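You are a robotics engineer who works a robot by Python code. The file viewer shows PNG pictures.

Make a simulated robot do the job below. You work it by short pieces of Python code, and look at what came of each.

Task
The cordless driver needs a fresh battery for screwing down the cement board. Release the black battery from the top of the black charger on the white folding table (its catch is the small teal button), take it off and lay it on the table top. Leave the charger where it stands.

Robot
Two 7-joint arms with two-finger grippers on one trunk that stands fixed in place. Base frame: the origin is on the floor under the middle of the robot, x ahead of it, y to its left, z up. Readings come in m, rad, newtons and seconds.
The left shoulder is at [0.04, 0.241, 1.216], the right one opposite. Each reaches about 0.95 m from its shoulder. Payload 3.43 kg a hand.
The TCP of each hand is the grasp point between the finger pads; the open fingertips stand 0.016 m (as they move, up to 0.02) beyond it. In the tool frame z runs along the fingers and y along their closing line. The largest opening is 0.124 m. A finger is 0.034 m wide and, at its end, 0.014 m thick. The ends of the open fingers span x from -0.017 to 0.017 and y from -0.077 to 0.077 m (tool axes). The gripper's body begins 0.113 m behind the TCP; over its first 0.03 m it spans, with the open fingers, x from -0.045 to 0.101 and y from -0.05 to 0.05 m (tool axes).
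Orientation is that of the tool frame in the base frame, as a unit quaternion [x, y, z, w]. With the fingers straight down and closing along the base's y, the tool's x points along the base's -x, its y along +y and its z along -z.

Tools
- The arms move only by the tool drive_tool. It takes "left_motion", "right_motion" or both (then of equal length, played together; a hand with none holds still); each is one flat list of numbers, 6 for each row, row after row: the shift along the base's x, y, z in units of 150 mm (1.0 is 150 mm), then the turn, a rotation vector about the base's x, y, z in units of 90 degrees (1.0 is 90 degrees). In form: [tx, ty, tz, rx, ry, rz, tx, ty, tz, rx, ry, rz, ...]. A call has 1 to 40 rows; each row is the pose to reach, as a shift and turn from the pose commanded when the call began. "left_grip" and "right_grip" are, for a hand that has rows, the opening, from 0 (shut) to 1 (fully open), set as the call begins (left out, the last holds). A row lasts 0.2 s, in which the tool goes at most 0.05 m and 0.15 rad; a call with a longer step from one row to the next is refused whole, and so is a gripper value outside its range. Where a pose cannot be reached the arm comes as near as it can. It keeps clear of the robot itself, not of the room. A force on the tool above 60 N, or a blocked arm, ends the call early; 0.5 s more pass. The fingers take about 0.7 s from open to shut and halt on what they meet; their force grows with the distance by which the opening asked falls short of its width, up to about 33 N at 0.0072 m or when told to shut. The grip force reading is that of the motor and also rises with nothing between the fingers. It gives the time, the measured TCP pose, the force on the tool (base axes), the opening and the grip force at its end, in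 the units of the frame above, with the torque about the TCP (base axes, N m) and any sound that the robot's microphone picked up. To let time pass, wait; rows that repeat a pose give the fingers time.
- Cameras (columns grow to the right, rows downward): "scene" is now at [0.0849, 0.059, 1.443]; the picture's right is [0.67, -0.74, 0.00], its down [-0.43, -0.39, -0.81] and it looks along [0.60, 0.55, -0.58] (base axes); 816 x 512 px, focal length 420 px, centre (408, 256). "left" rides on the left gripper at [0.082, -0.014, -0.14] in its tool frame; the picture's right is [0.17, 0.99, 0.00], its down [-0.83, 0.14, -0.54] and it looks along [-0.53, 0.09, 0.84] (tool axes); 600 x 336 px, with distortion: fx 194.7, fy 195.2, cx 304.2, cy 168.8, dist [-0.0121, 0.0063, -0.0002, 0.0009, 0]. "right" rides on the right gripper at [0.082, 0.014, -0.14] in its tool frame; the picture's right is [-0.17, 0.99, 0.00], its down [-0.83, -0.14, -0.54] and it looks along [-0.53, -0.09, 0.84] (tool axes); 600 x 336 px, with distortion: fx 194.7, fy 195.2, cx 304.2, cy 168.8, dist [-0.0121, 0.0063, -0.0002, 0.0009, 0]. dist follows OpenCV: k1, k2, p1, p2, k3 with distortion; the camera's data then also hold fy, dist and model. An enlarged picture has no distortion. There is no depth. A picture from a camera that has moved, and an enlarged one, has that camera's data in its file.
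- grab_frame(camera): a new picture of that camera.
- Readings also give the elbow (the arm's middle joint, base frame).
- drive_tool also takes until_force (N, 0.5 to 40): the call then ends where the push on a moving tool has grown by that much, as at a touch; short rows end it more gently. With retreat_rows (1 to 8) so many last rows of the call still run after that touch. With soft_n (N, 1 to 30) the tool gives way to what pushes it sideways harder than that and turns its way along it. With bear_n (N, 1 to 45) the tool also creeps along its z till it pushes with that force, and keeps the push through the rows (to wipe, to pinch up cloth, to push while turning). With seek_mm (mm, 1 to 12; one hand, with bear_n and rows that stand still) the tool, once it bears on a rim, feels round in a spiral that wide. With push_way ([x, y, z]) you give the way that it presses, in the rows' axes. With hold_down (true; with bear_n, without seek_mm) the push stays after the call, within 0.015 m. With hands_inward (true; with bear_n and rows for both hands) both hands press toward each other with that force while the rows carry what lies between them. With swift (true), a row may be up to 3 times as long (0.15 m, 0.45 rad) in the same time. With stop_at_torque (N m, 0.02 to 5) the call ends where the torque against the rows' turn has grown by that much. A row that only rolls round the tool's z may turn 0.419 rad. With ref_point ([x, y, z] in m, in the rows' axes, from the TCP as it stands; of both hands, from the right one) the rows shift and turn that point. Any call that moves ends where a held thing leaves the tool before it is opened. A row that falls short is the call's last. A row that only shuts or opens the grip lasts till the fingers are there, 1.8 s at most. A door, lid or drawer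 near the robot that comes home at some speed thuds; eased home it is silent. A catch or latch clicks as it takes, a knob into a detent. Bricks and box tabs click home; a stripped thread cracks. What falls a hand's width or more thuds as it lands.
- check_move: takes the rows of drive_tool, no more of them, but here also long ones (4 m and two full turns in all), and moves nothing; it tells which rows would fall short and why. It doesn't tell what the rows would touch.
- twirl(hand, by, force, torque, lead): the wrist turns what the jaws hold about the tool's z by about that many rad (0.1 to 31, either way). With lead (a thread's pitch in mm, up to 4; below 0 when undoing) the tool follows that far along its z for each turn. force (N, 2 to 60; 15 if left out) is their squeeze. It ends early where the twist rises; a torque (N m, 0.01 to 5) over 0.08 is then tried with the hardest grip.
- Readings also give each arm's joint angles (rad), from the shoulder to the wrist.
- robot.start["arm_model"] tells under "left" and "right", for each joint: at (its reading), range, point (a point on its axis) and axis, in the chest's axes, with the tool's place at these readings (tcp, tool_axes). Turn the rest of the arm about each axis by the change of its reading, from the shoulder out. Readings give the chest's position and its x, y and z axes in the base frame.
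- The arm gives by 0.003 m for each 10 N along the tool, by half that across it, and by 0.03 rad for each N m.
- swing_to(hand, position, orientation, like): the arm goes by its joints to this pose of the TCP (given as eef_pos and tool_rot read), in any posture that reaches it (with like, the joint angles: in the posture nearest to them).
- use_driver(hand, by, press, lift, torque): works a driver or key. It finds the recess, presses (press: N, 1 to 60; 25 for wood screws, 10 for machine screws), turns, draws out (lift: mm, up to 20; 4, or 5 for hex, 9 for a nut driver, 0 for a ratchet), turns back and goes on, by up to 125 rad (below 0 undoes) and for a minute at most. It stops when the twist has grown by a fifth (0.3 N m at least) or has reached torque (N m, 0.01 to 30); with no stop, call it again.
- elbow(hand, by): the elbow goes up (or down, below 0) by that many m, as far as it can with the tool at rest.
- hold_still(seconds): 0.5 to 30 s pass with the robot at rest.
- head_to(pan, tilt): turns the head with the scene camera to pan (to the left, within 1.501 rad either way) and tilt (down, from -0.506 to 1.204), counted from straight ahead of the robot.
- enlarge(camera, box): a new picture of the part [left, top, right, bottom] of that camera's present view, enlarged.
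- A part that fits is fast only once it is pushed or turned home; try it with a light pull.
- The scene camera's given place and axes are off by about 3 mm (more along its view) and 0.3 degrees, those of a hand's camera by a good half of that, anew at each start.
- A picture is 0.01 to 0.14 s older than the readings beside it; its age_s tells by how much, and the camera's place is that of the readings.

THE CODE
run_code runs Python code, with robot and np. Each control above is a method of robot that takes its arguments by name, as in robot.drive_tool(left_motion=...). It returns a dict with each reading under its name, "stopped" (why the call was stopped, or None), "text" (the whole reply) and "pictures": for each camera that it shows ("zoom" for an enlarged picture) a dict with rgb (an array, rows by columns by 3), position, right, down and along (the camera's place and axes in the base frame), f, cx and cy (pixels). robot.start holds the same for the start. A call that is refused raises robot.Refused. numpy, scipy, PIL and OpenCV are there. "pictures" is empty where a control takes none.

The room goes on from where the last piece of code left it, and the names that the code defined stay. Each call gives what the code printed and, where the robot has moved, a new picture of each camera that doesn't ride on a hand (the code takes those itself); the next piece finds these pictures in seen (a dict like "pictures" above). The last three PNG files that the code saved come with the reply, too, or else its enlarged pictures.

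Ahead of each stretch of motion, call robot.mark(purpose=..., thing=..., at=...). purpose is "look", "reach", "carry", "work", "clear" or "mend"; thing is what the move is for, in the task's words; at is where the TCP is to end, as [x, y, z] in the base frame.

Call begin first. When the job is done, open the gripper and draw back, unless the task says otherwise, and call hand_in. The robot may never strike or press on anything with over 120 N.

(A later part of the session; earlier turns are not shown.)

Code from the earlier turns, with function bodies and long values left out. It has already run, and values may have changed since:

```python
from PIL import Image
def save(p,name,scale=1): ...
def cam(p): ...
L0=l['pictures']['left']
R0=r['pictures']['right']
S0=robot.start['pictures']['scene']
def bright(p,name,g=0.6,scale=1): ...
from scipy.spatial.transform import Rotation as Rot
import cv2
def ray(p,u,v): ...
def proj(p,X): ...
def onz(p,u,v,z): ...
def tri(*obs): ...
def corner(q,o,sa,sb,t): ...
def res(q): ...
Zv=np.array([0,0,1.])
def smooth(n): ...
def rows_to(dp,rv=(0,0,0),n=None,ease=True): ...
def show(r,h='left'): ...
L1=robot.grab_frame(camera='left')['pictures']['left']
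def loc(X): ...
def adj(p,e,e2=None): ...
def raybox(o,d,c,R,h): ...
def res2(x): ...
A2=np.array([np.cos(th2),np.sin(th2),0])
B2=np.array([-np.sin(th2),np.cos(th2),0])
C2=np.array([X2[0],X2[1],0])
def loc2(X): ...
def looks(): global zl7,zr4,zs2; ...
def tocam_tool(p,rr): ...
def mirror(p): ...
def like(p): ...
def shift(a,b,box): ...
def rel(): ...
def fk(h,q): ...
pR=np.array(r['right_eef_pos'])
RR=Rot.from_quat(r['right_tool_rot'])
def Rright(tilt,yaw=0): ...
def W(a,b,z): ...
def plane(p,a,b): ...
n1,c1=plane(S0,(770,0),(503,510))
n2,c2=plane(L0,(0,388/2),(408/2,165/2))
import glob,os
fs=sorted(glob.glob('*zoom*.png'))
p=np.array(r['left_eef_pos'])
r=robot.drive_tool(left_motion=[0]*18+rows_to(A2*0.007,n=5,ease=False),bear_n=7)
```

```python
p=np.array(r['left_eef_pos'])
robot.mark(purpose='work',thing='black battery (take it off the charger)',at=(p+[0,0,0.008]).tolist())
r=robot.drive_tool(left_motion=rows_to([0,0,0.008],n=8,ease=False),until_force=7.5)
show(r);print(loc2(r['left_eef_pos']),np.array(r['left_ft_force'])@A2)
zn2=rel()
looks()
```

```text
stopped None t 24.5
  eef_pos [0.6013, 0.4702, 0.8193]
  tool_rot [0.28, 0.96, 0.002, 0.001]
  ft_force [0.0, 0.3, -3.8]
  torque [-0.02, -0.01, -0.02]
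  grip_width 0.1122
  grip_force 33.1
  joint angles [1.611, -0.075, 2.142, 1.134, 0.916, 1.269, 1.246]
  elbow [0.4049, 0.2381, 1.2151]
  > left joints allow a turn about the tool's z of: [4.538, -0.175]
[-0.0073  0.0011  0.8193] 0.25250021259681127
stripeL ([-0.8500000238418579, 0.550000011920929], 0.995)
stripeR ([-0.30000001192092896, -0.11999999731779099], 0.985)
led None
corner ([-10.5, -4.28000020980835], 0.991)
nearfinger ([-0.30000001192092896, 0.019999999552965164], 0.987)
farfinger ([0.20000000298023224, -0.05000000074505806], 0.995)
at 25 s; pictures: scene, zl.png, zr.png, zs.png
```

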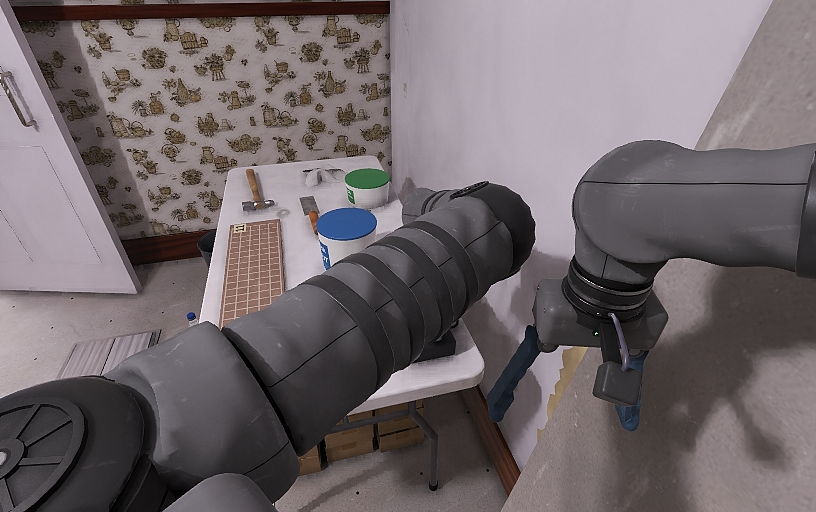

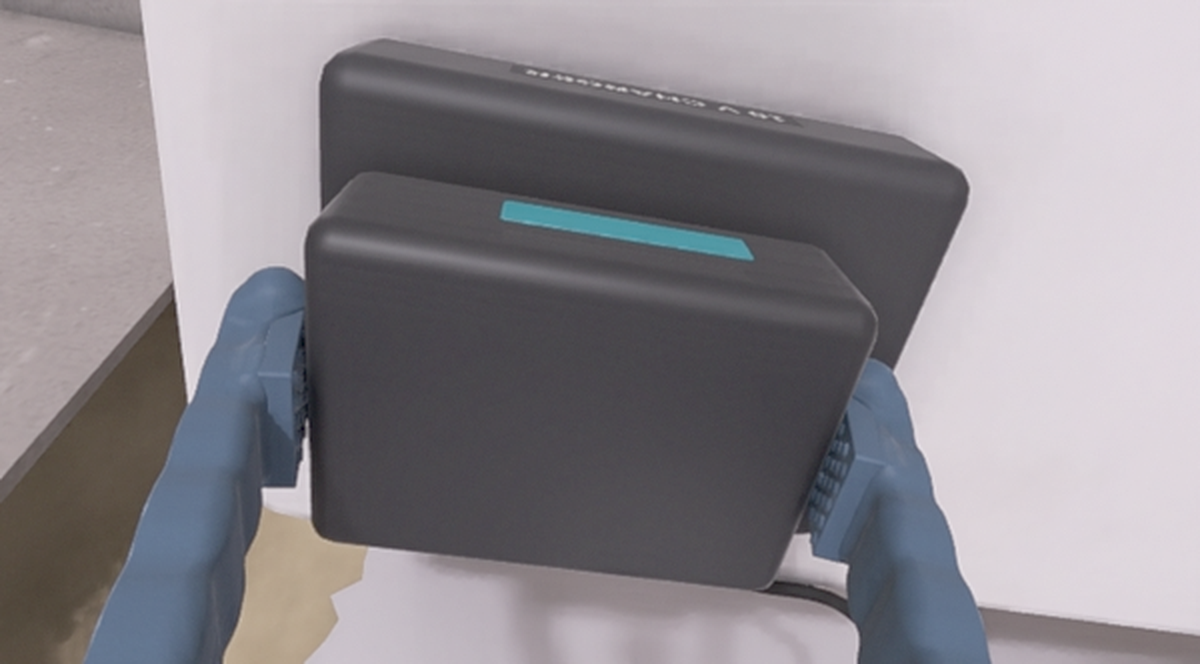

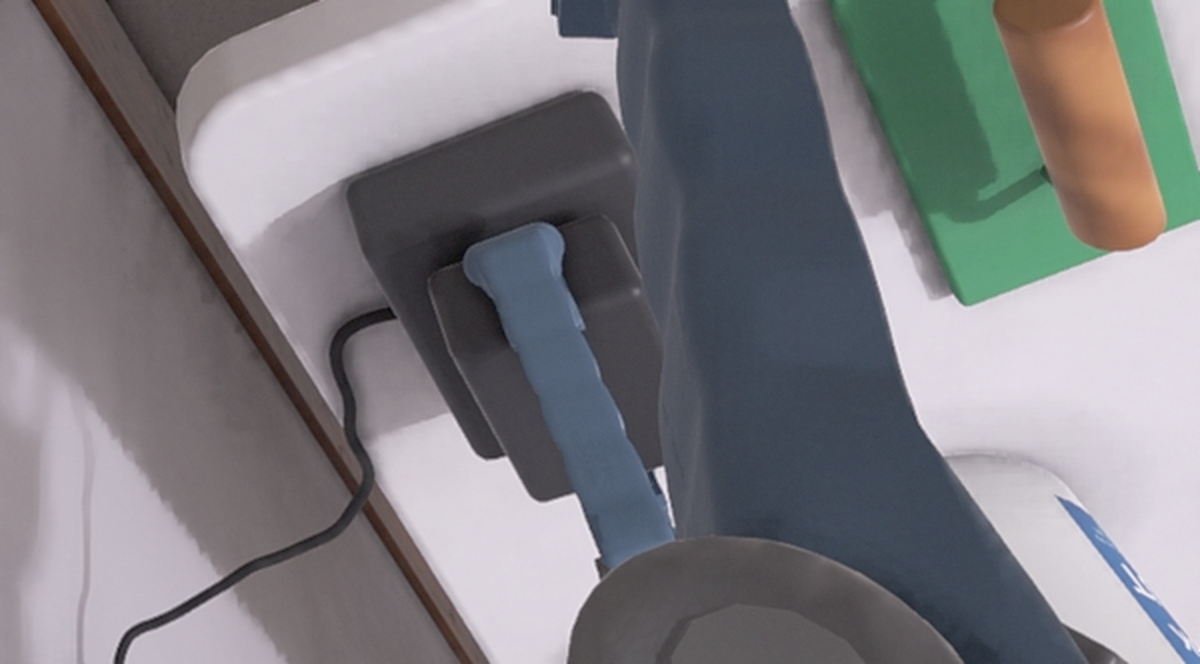

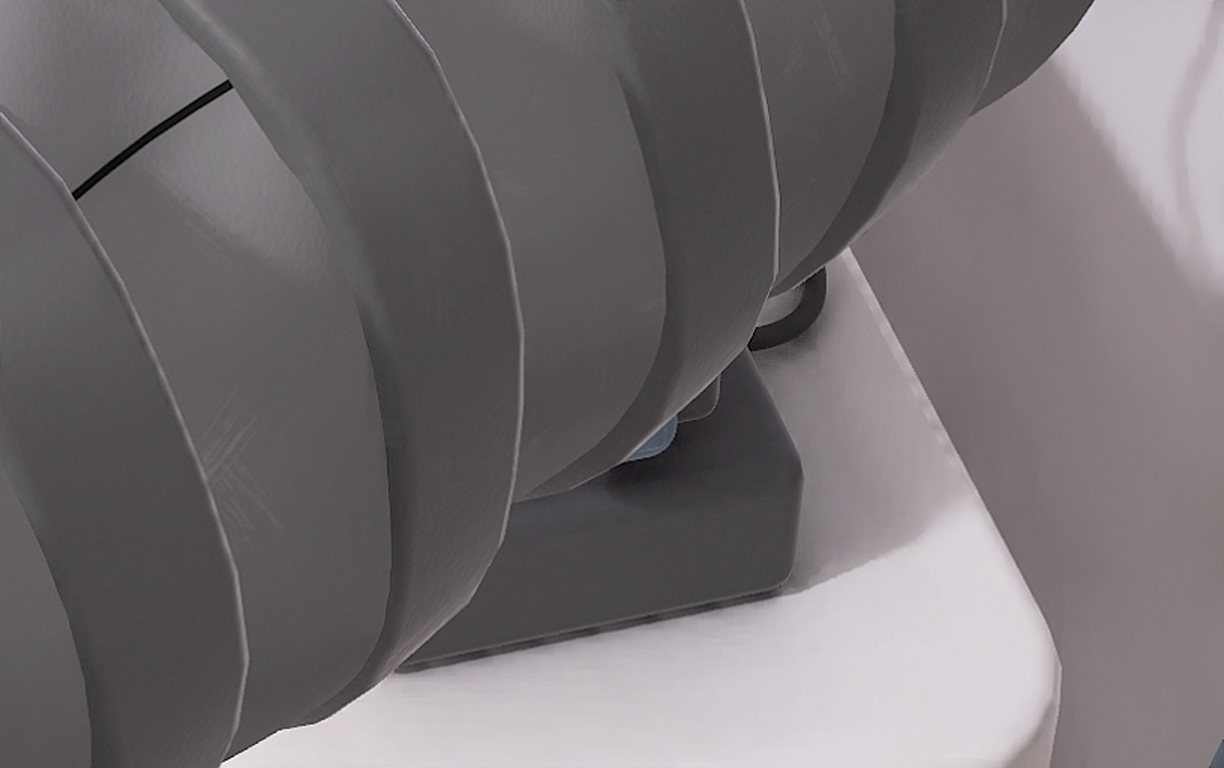

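```python
def topmap(p,z=0.739,a0=-0.2,a1=0.45,b0=-0.15,b1=0.6,s=1400):
    aa,bb=np.meshgrid(np.arange(a1,a0,-1/s),np.arange(b1,b0,-1/s),indexing='ij')
    X=C2+aa[...,None]*A2+bb[...,None]*B2+[0,0,z]
    uv=proj(p,X.reshape(-1,3)).reshape(2,*aa.shape).astype(np.float32)
    im=cv2.remap(p['rgb'],uv[0],uv[1],cv2.INTER_CUBIC)
    for a in np.arange(-0.2,a1,0.1):
        y=int((a1-a)*s);cv2.line(im,(0,y),(im.shape[1],y),(255,0,0),1);cv2.putText(im,'a%.1f'%a,(2,y-3),0,0.5,(255,0,0),1)
    for b in np.arange(-0.1,b1,0.1):
        x=int((b1-b)*s);cv2.line(im,(x,0),(x,im.shape[0]),(255,0,0),1);cv2.putText(im,'b%.1f'%b,(x+2,14),0,0.5,(255,0,0),1)
    return im
Image.fromarray(topmap(L0)).save('m1.png');Image.fromarray(topmap(R0)).save('m2.png')
p=np.array(r['left_eef_pos'])
for a,b,yw in [(0.175,-0.02,0),(0.14,0.085,0),(0.12,0.1,0),(0.14,0.05,-90),(0.14,0.07,-90),(-0.06,0.37,-90),(-0.06,0.37,90)]:
    print(a,b,yw,robot.check_move(left_motion=rows_to(W(a,b,0.767)-p,[0,0,np.radians(yw)],n=6,ease=False))['text'])
```

```text
0.175 -0.02 0 left hand would fall short: row 3, 4, 5, 6 (row 3: the arm is stretched; short by 0.009 m and 0.0 rad; no clear posture reaches the last pose from here)
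0.14 0.085 0 left hand would fall short: row 5, 6 (row 5: the arm is stretched; short by 0.004 m and 0.0 rad; no clear posture reaches the last pose from here; it does with the tool turned by [0.436, -0.279, 0.0] rad about the base axes)
0.12 0.1 0 every row is in reach
0.14 0.05 -90 left hand would fall short: row 5, 6 (row 5: the arm is stretched; short by 0.022 m and 0.209 rad; no clear posture reaches the last pose from here; it does with the tool turned by [0.436, -0.279, 0.0] rad about the base axes)
0.14 0.07 -90 left hand would fall short: row 5, 6 (row 5: the arm is stretched; short by 0.012 m and 0.105 rad; no clear posture reaches the last pose from here; it does with the tool turned by [0.436, -0.279, 0.0] rad about the base axes)
-0.06 0.37 -90 every row is in reach
-0.06 0.37 90 every row is in reach
at 25 s; pictures: scene, m1.png, m2.png
```

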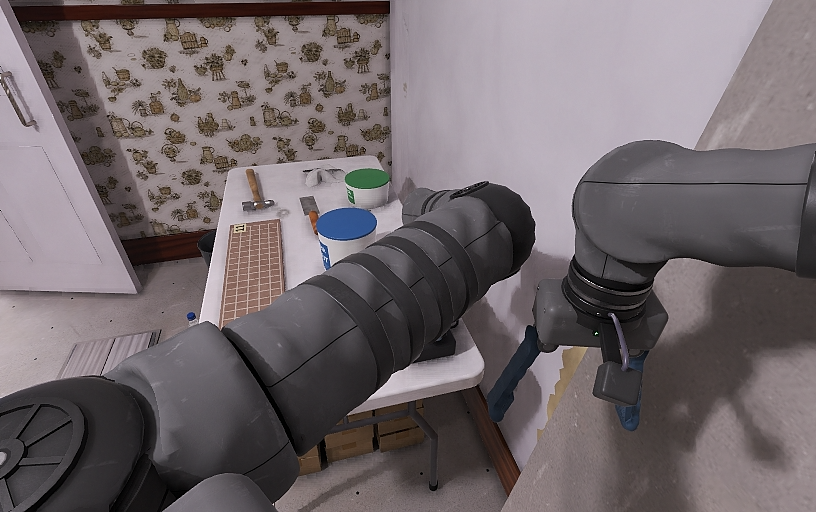

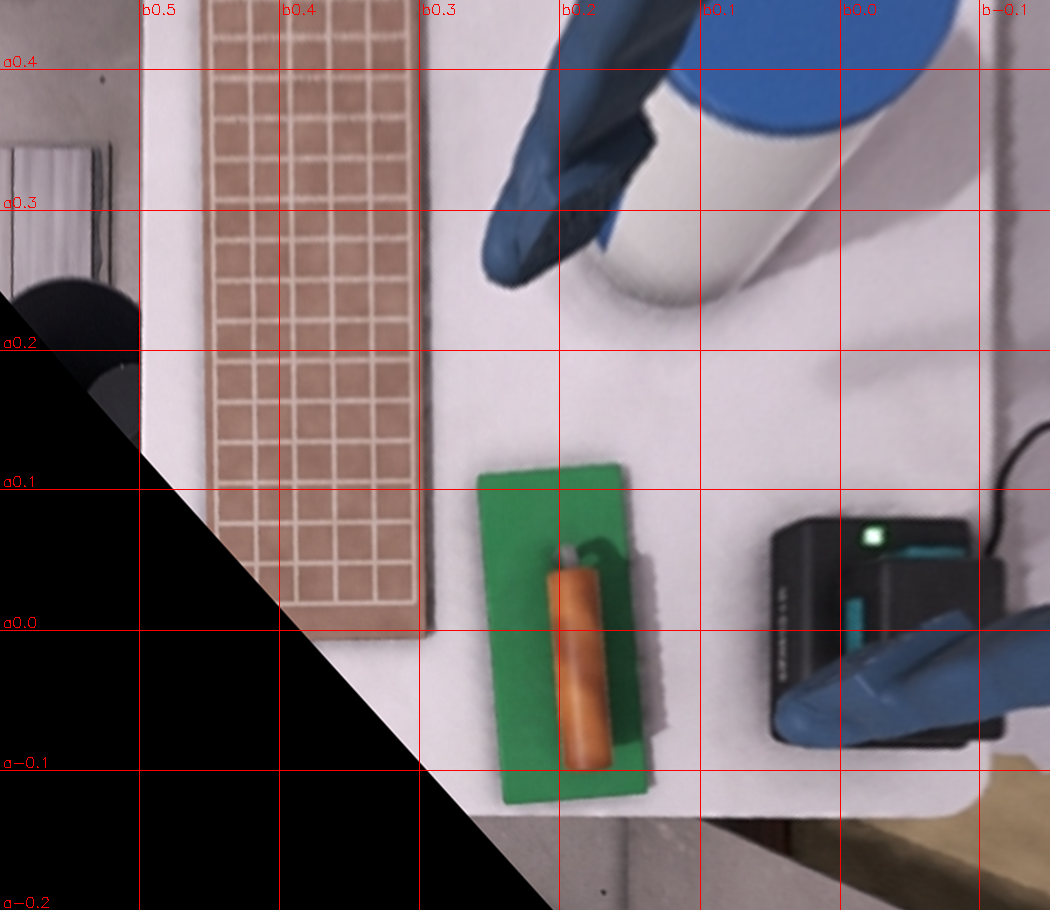

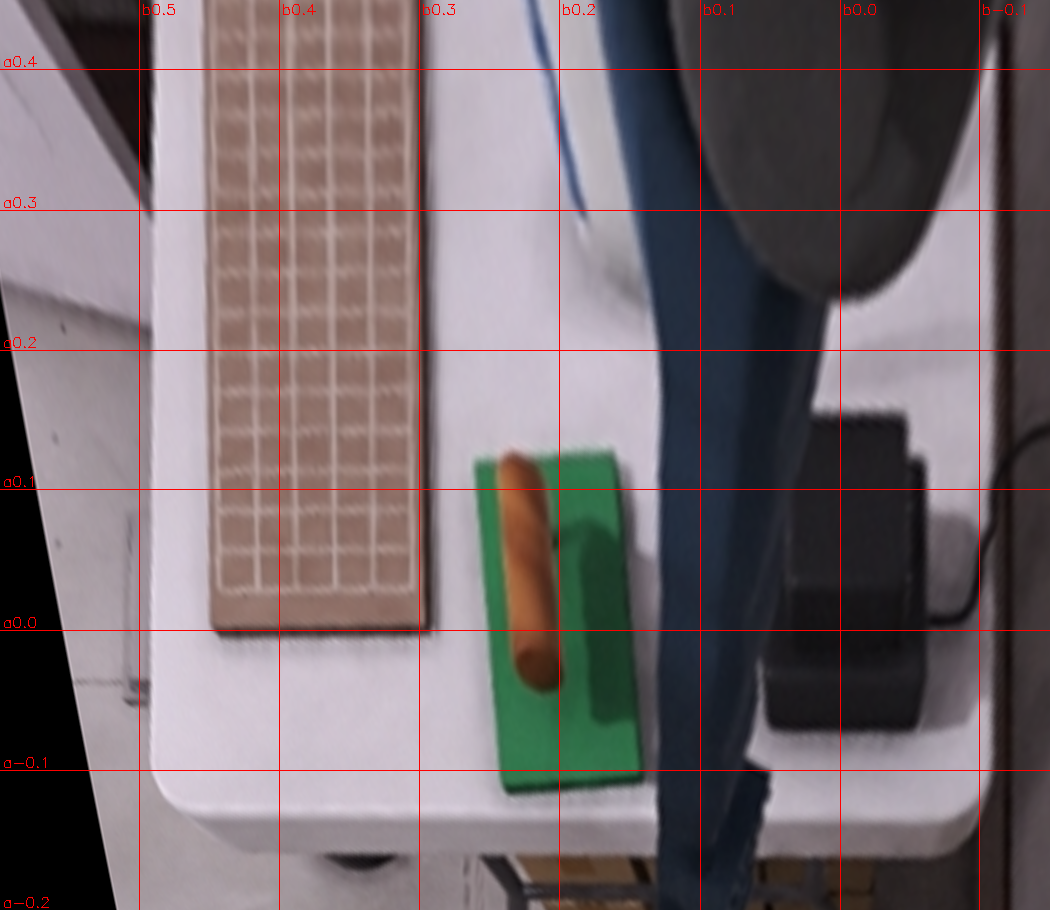

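```python
T=W(0.122,0.104,0.805)
robot.mark(purpose='carry',thing='black battery',at=W(0.122,0.104,0.768).tolist())
P0=p;P1=p+[0,0,0.09];P2=T+[0,0,0.09];P3=T
rows=[]
for s in smooth(12):
    X=(1-s)**3*P0+3*(1-s)**2*s*P1+3*(1-s)*s*s*P2+s**3*P3
    rows+=list(map(float,(X-p)/0.15))+[0,0,0]
c=robot.check_move(left_motion=rows)['text'];print(c)
if c.startswith('every'):
    r=robot.drive_tool(left_motion=rows)
    show(r);print(loc2(r['left_eef_pos']))
    L3=robot.grab_frame(camera='left')['pictures']['left'];bright(L3,'l.png',g=0.7,scale=2)
    zr4=robot.enlarge(camera='right',box=[320,165,490,285])['pictures']['zoom'];bright(zr4,'zr.png',scale=2)
```

```text
every row is in reach
stopped None t 27.5
  eef_pos [0.5844, 0.6348, 0.8071]
  tool_rot [0.28, 0.96, 0.001, 0.0]
  ft_force [0.1, 0.0, -3.2]
  torque [0.0, -0.03, 0.02]
  grip_width 0.1122
  grip_force 32.8
  joint angles [1.431, 0.394, 2.105, 0.524, 0.792, 1.449, 1.267]
  elbow [0.363, 0.4088, 1.1556]
  > left joints allow a turn about the tool's z of: [4.363, -1.745]
[0.1221 0.1042 0.8071]
at 28 s; pictures: scene, l.png, zr.png
```

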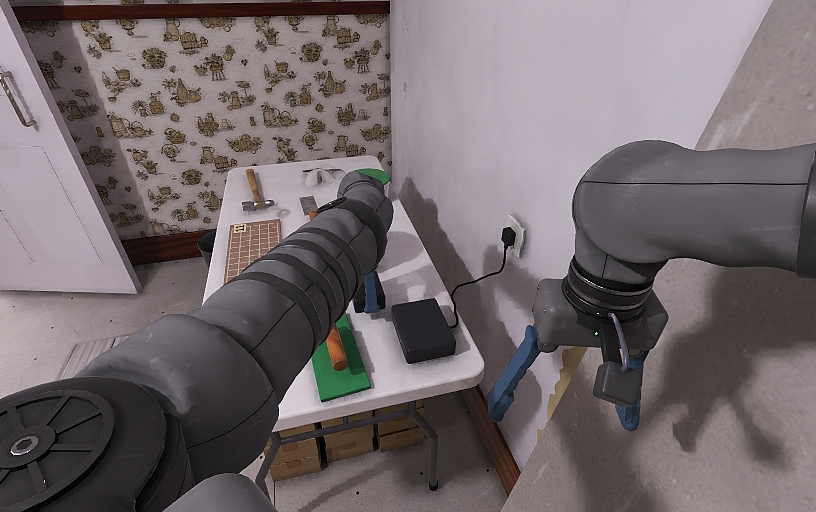

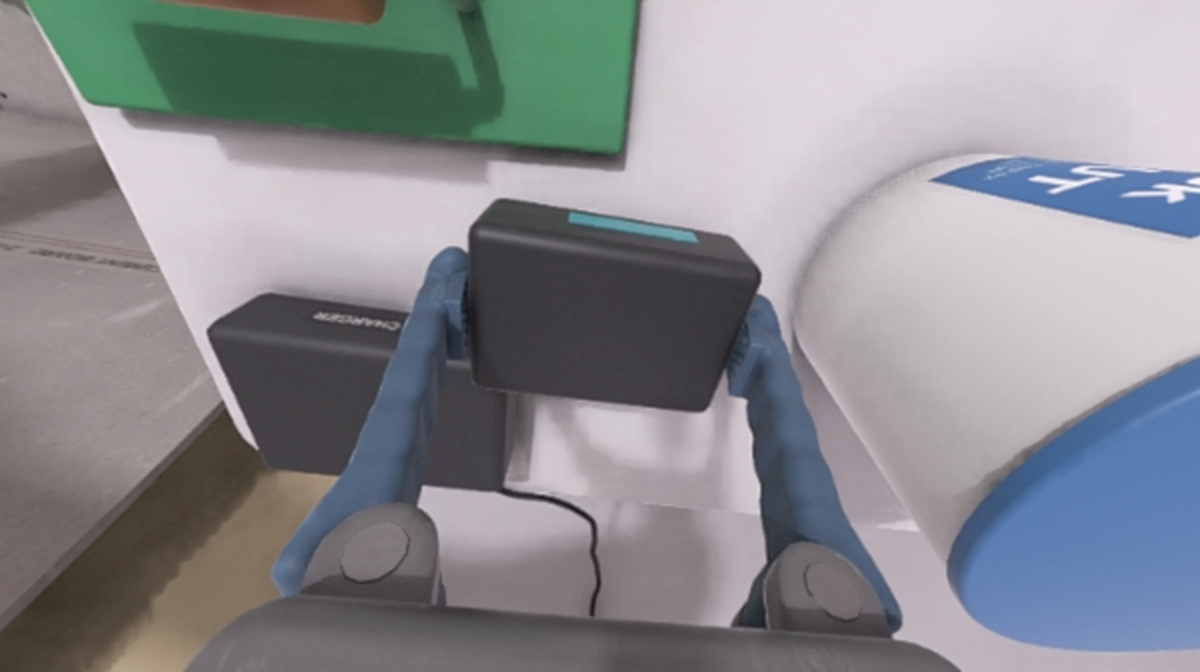

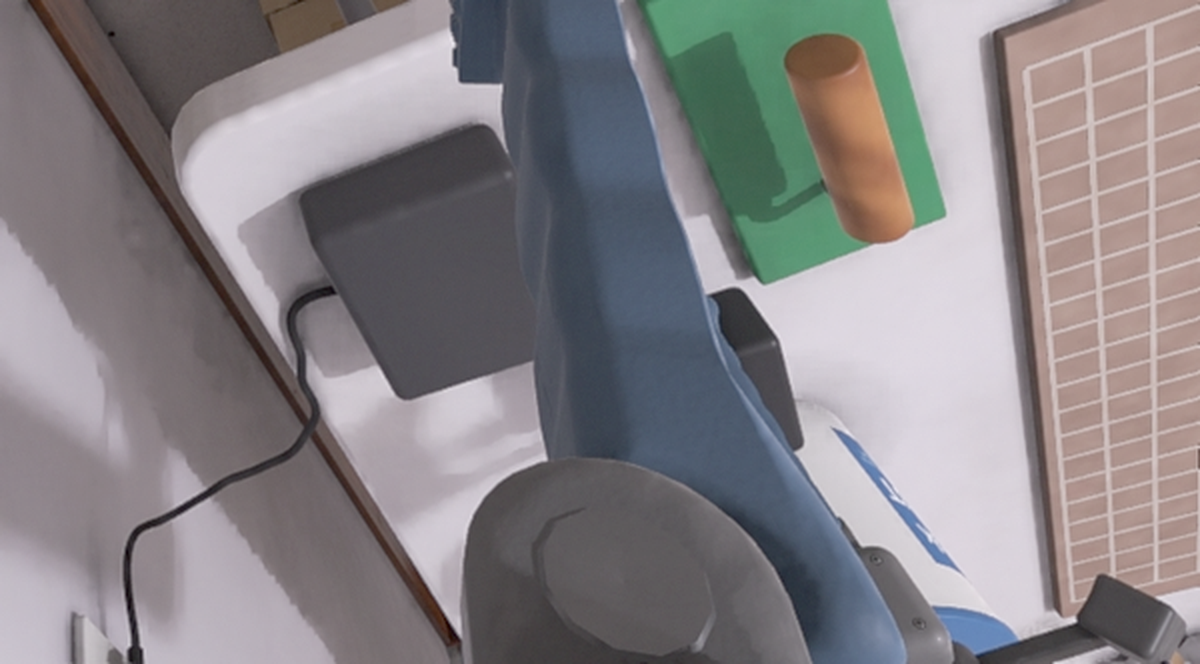

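```python
fl=loc2(onz(L3,622/2,154/2,0.748));chg=loc2(onz(L3,400/2,312/2,0.741));tub=loc2(onz(L3,797/2,315/2,0.74))
print(fl,chg,tub)
p=np.array(r['left_eef_pos'])
rows=rows_to(-A2*0.003+[0,0,-0.046],n=12,ease=False)
c=robot.check_move(left_motion=rows)['text'];print(c)
if fl[1]>0.147 and chg[1]<0.064 and tub[0]>0.215 and c.startswith('every'):
    r=robot.drive_tool(left_motion=rows,until_force=4)
    show(r);print(loc2(r['left_eef_pos']))
    L4=robot.grab_frame(camera='left')['pictures']['left'];bright(L4,'l.png',g=0.7,scale=2)
    zs3=robot.enlarge(camera='scene',box=[310,260,480,370])['pictures']['zoom'];bright(zs3,'zs.png',g=0.7,scale=1.5)
```

```text
[0.1194 0.1619 0.748 ] [0.004  0.0537 0.741 ] [0.2413 0.0911 0.74  ]
every row is in reach
stopped stopped in row 12 (left hand): the force on the tool changed by as much as was asked; the commanded pose now lies on the row's line, as far along as the tool got t 30.4
  eef_pos [0.5849, 0.6317, 0.7703]
  tool_rot [0.28, 0.96, 0.002, 0.001]
  ft_force [0.8, 0.0, -0.5]
  torque [0.06, -0.1, 0.03]
  grip_width 0.1122
  grip_force 32.7
  joint angles [1.319, 0.452, 2.112, 0.353, 0.831, 1.431, 1.356]
  elbow [0.3471, 0.4249, 1.1198]
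  > left joints allow a turn about the tool's z of: [4.363, -1.571]
  > stopped in row 12 (left hand): the force on the tool changed by as much as was asked; the commanded pose now lies on the row's line, as far along as the tool got
[0.1198 0.1021 0.7703]
at 30 s; pictures: scene, l.png, zs.png
```

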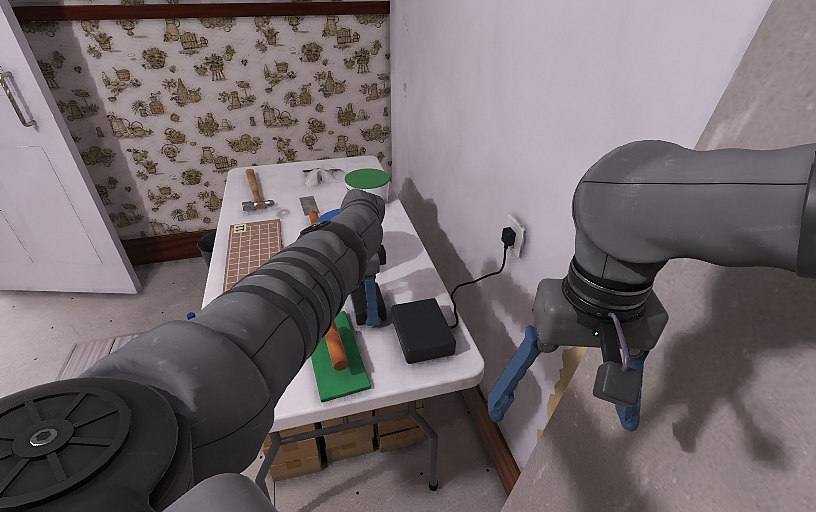

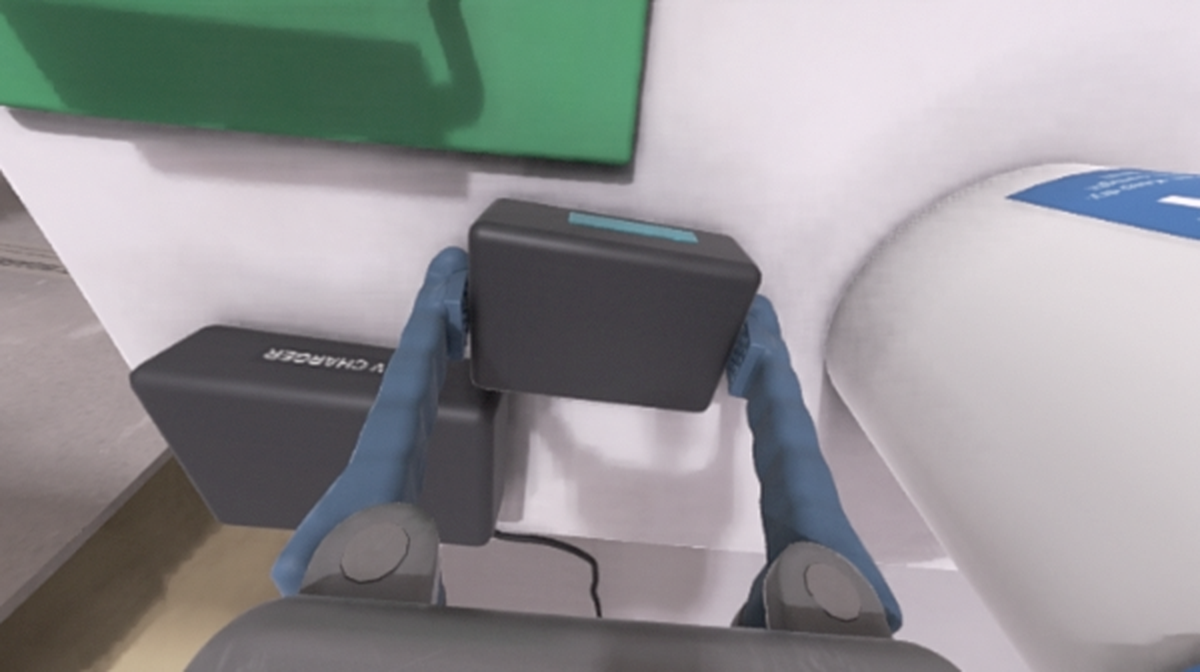

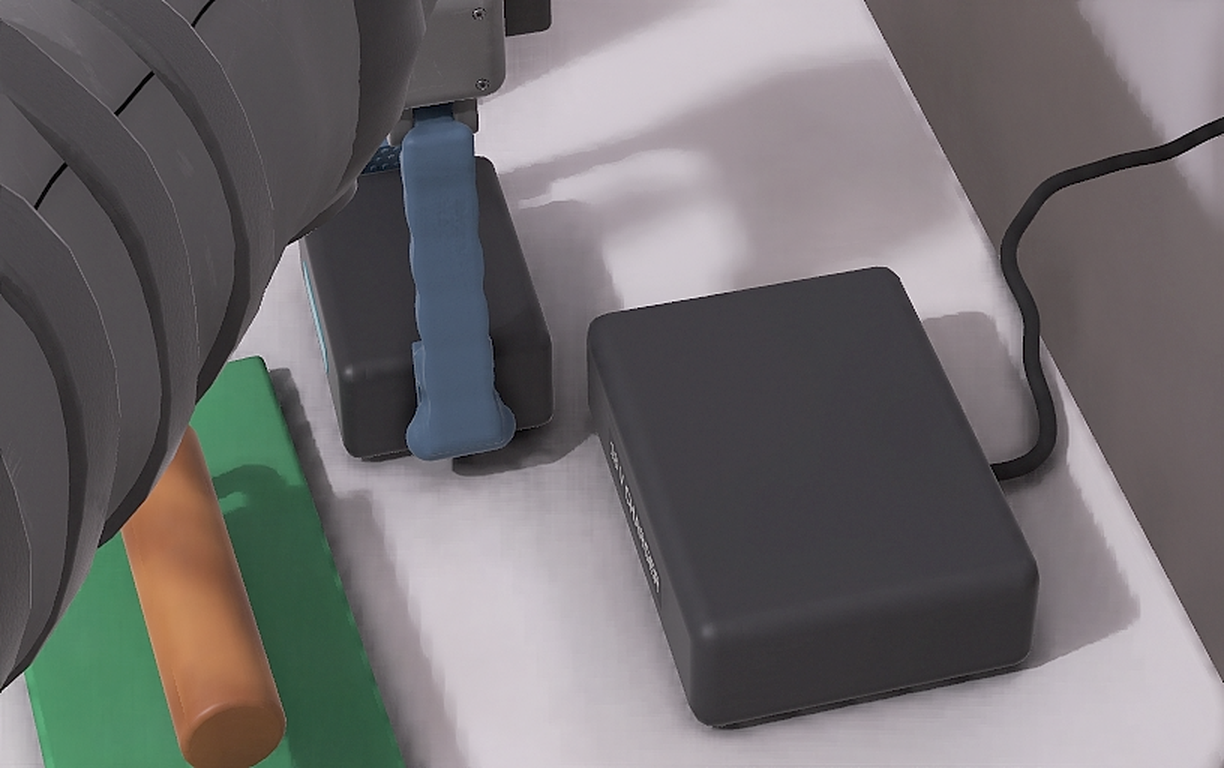

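```python
p=np.array(r['left_eef_pos'])
E=p+[0,0,0.19]-A2*0.06+B2*0.05
robot.mark(purpose='clear',thing='black battery',at=E.tolist())
r=robot.drive_tool(left_motion=[0]*6,left_grip=1.0);show(r)
if r['left_grip_width']>0.121:
    P0=p;P1=p+[0,0,0.10];P2=p+[0,0,0.16];P3=E
    rows=[]
    for s in smooth(10):
        X=(1-s)**3*P0+3*(1-s)**2*s*P1+3*(1-s)*s*s*P2+s**3*P3
        rows+=list(map(float,(X-p)/0.15))+[0,0,0]
    r=robot.drive_tool(left_motion=rows);show(r)
L5=robot.grab_frame(camera='left')['pictures']['left'];bright(L5,'l.png',g=0.7,scale=2)
zs4=robot.enlarge(camera='scene',box=[385,290,485,375])['pictures']['zoom'];bright(zs4,'zs.png',scale=1.5)
Image.fromarray(topmap(L5)).save('m1.png')
```

```text
stopped None t 31.3
  eef_pos [0.5829, 0.6327, 0.7686]
  tool_rot [0.282, 0.959, -0.001, 0.0]
  ft_force [0.0, -0.2, -0.4]
  torque [0.0, 0.0, 0.01]
  grip_width 0.1241
  grip_force 0.1
  joint angles [1.316, 0.457, 2.112, 0.342, 0.827, 1.442, 1.354]
  elbow [0.3428, 0.4272, 1.1168]
  > left joints allow a turn about the tool's z of: [4.363, -1.571]
stopped None t 33.8
  eef_pos [0.5103, 0.6083, 0.9587]
  tool_rot [0.281, 0.96, 0.0, 0.002]
  ft_force [-0.7, -0.3, -0.7]
  torque [0.01, 0.0, 0.01]
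  grip_width 0.1241
  grip_force 0.1
  joint angles [1.861, 0.126, 2.009, 1.29, 0.726, 1.447, 0.881]
  elbow [0.3896, 0.3159, 1.3039]
  > left joints allow a turn about the tool's z of: [4.363, -2.793]
at 34 s; pictures: scene, l.png, zs.png, m1.png
```

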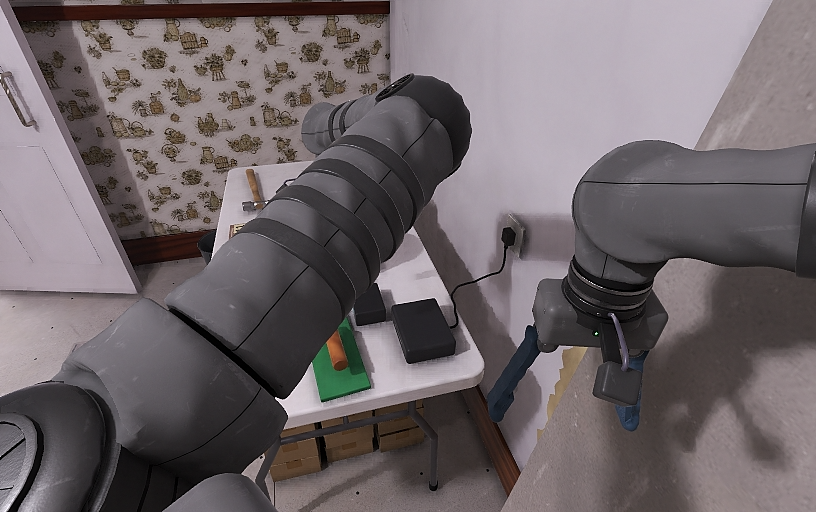

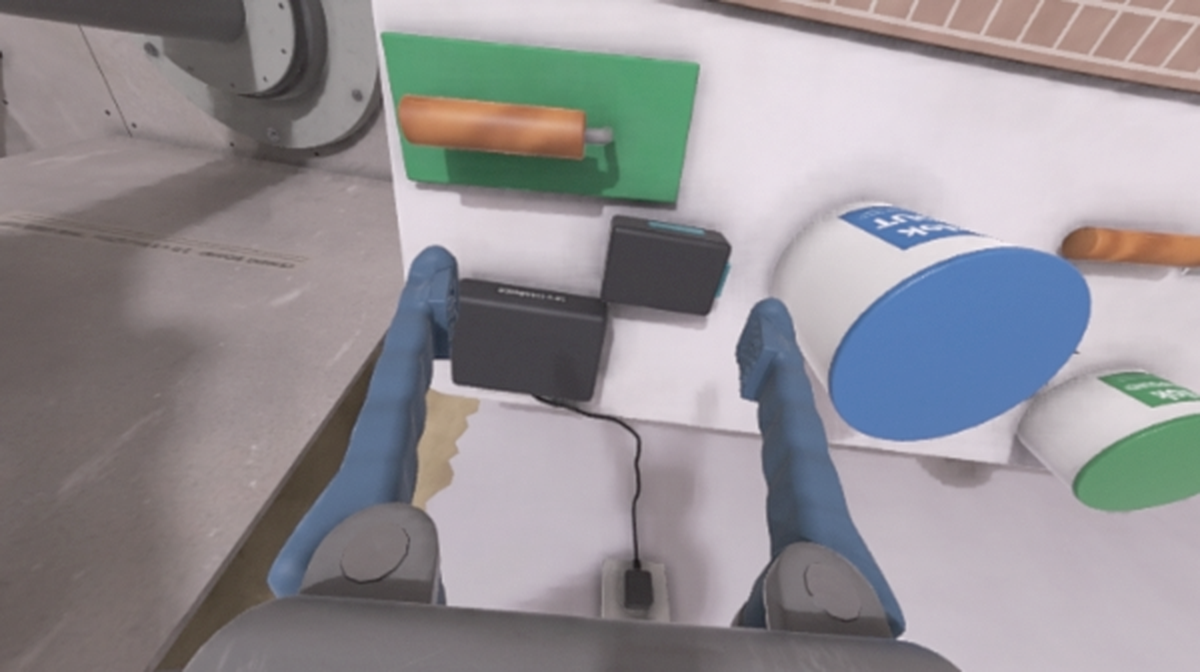

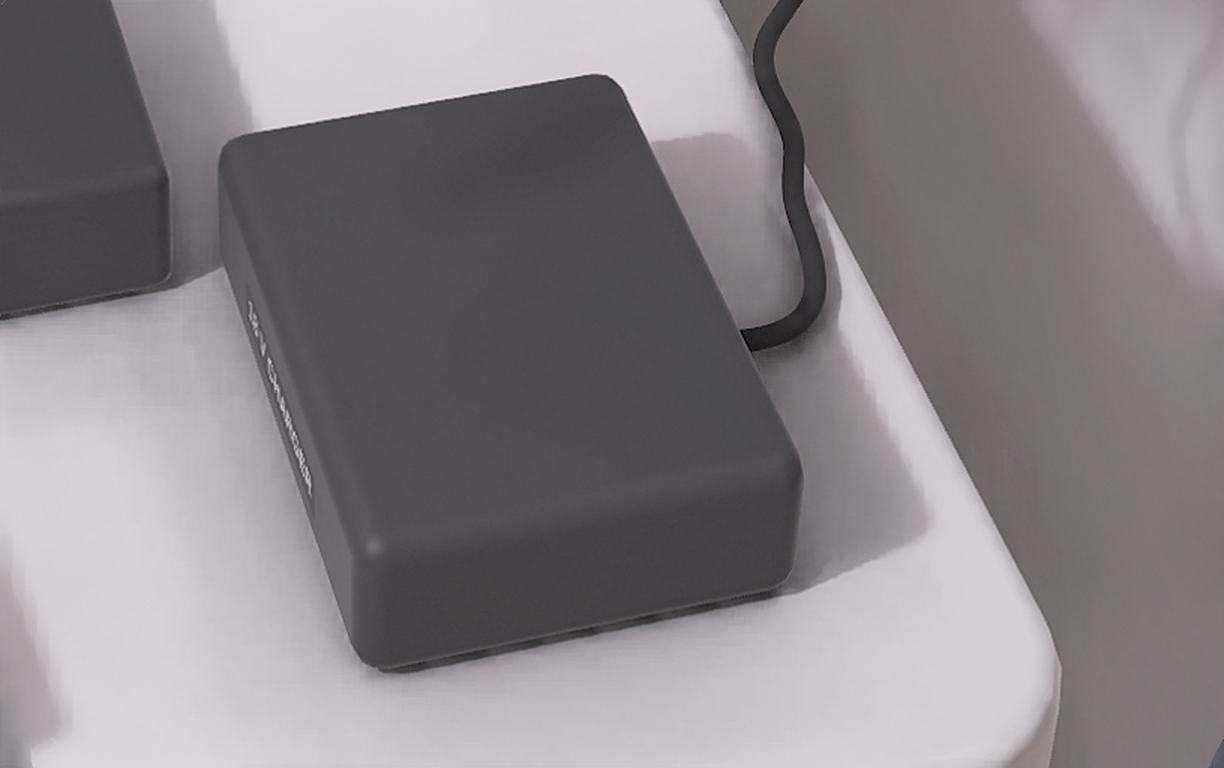

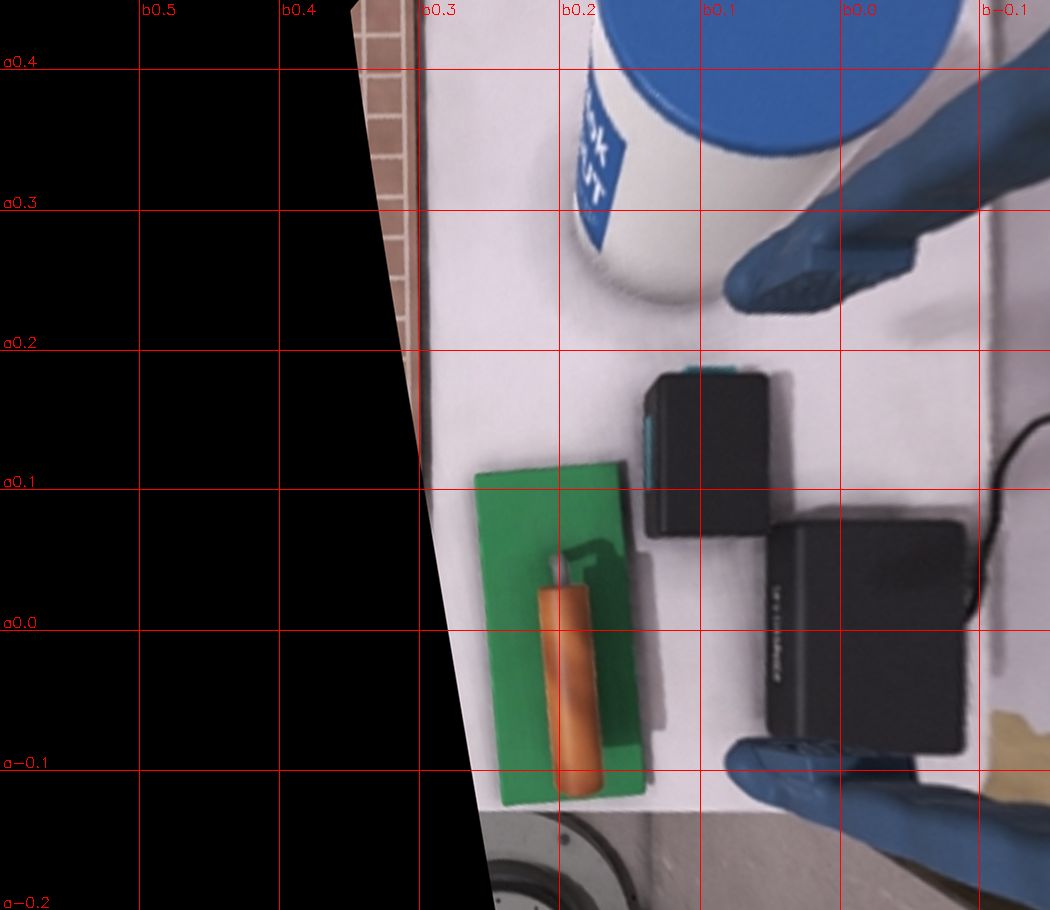

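Request:
hand_in()

```text
Handed in.
```

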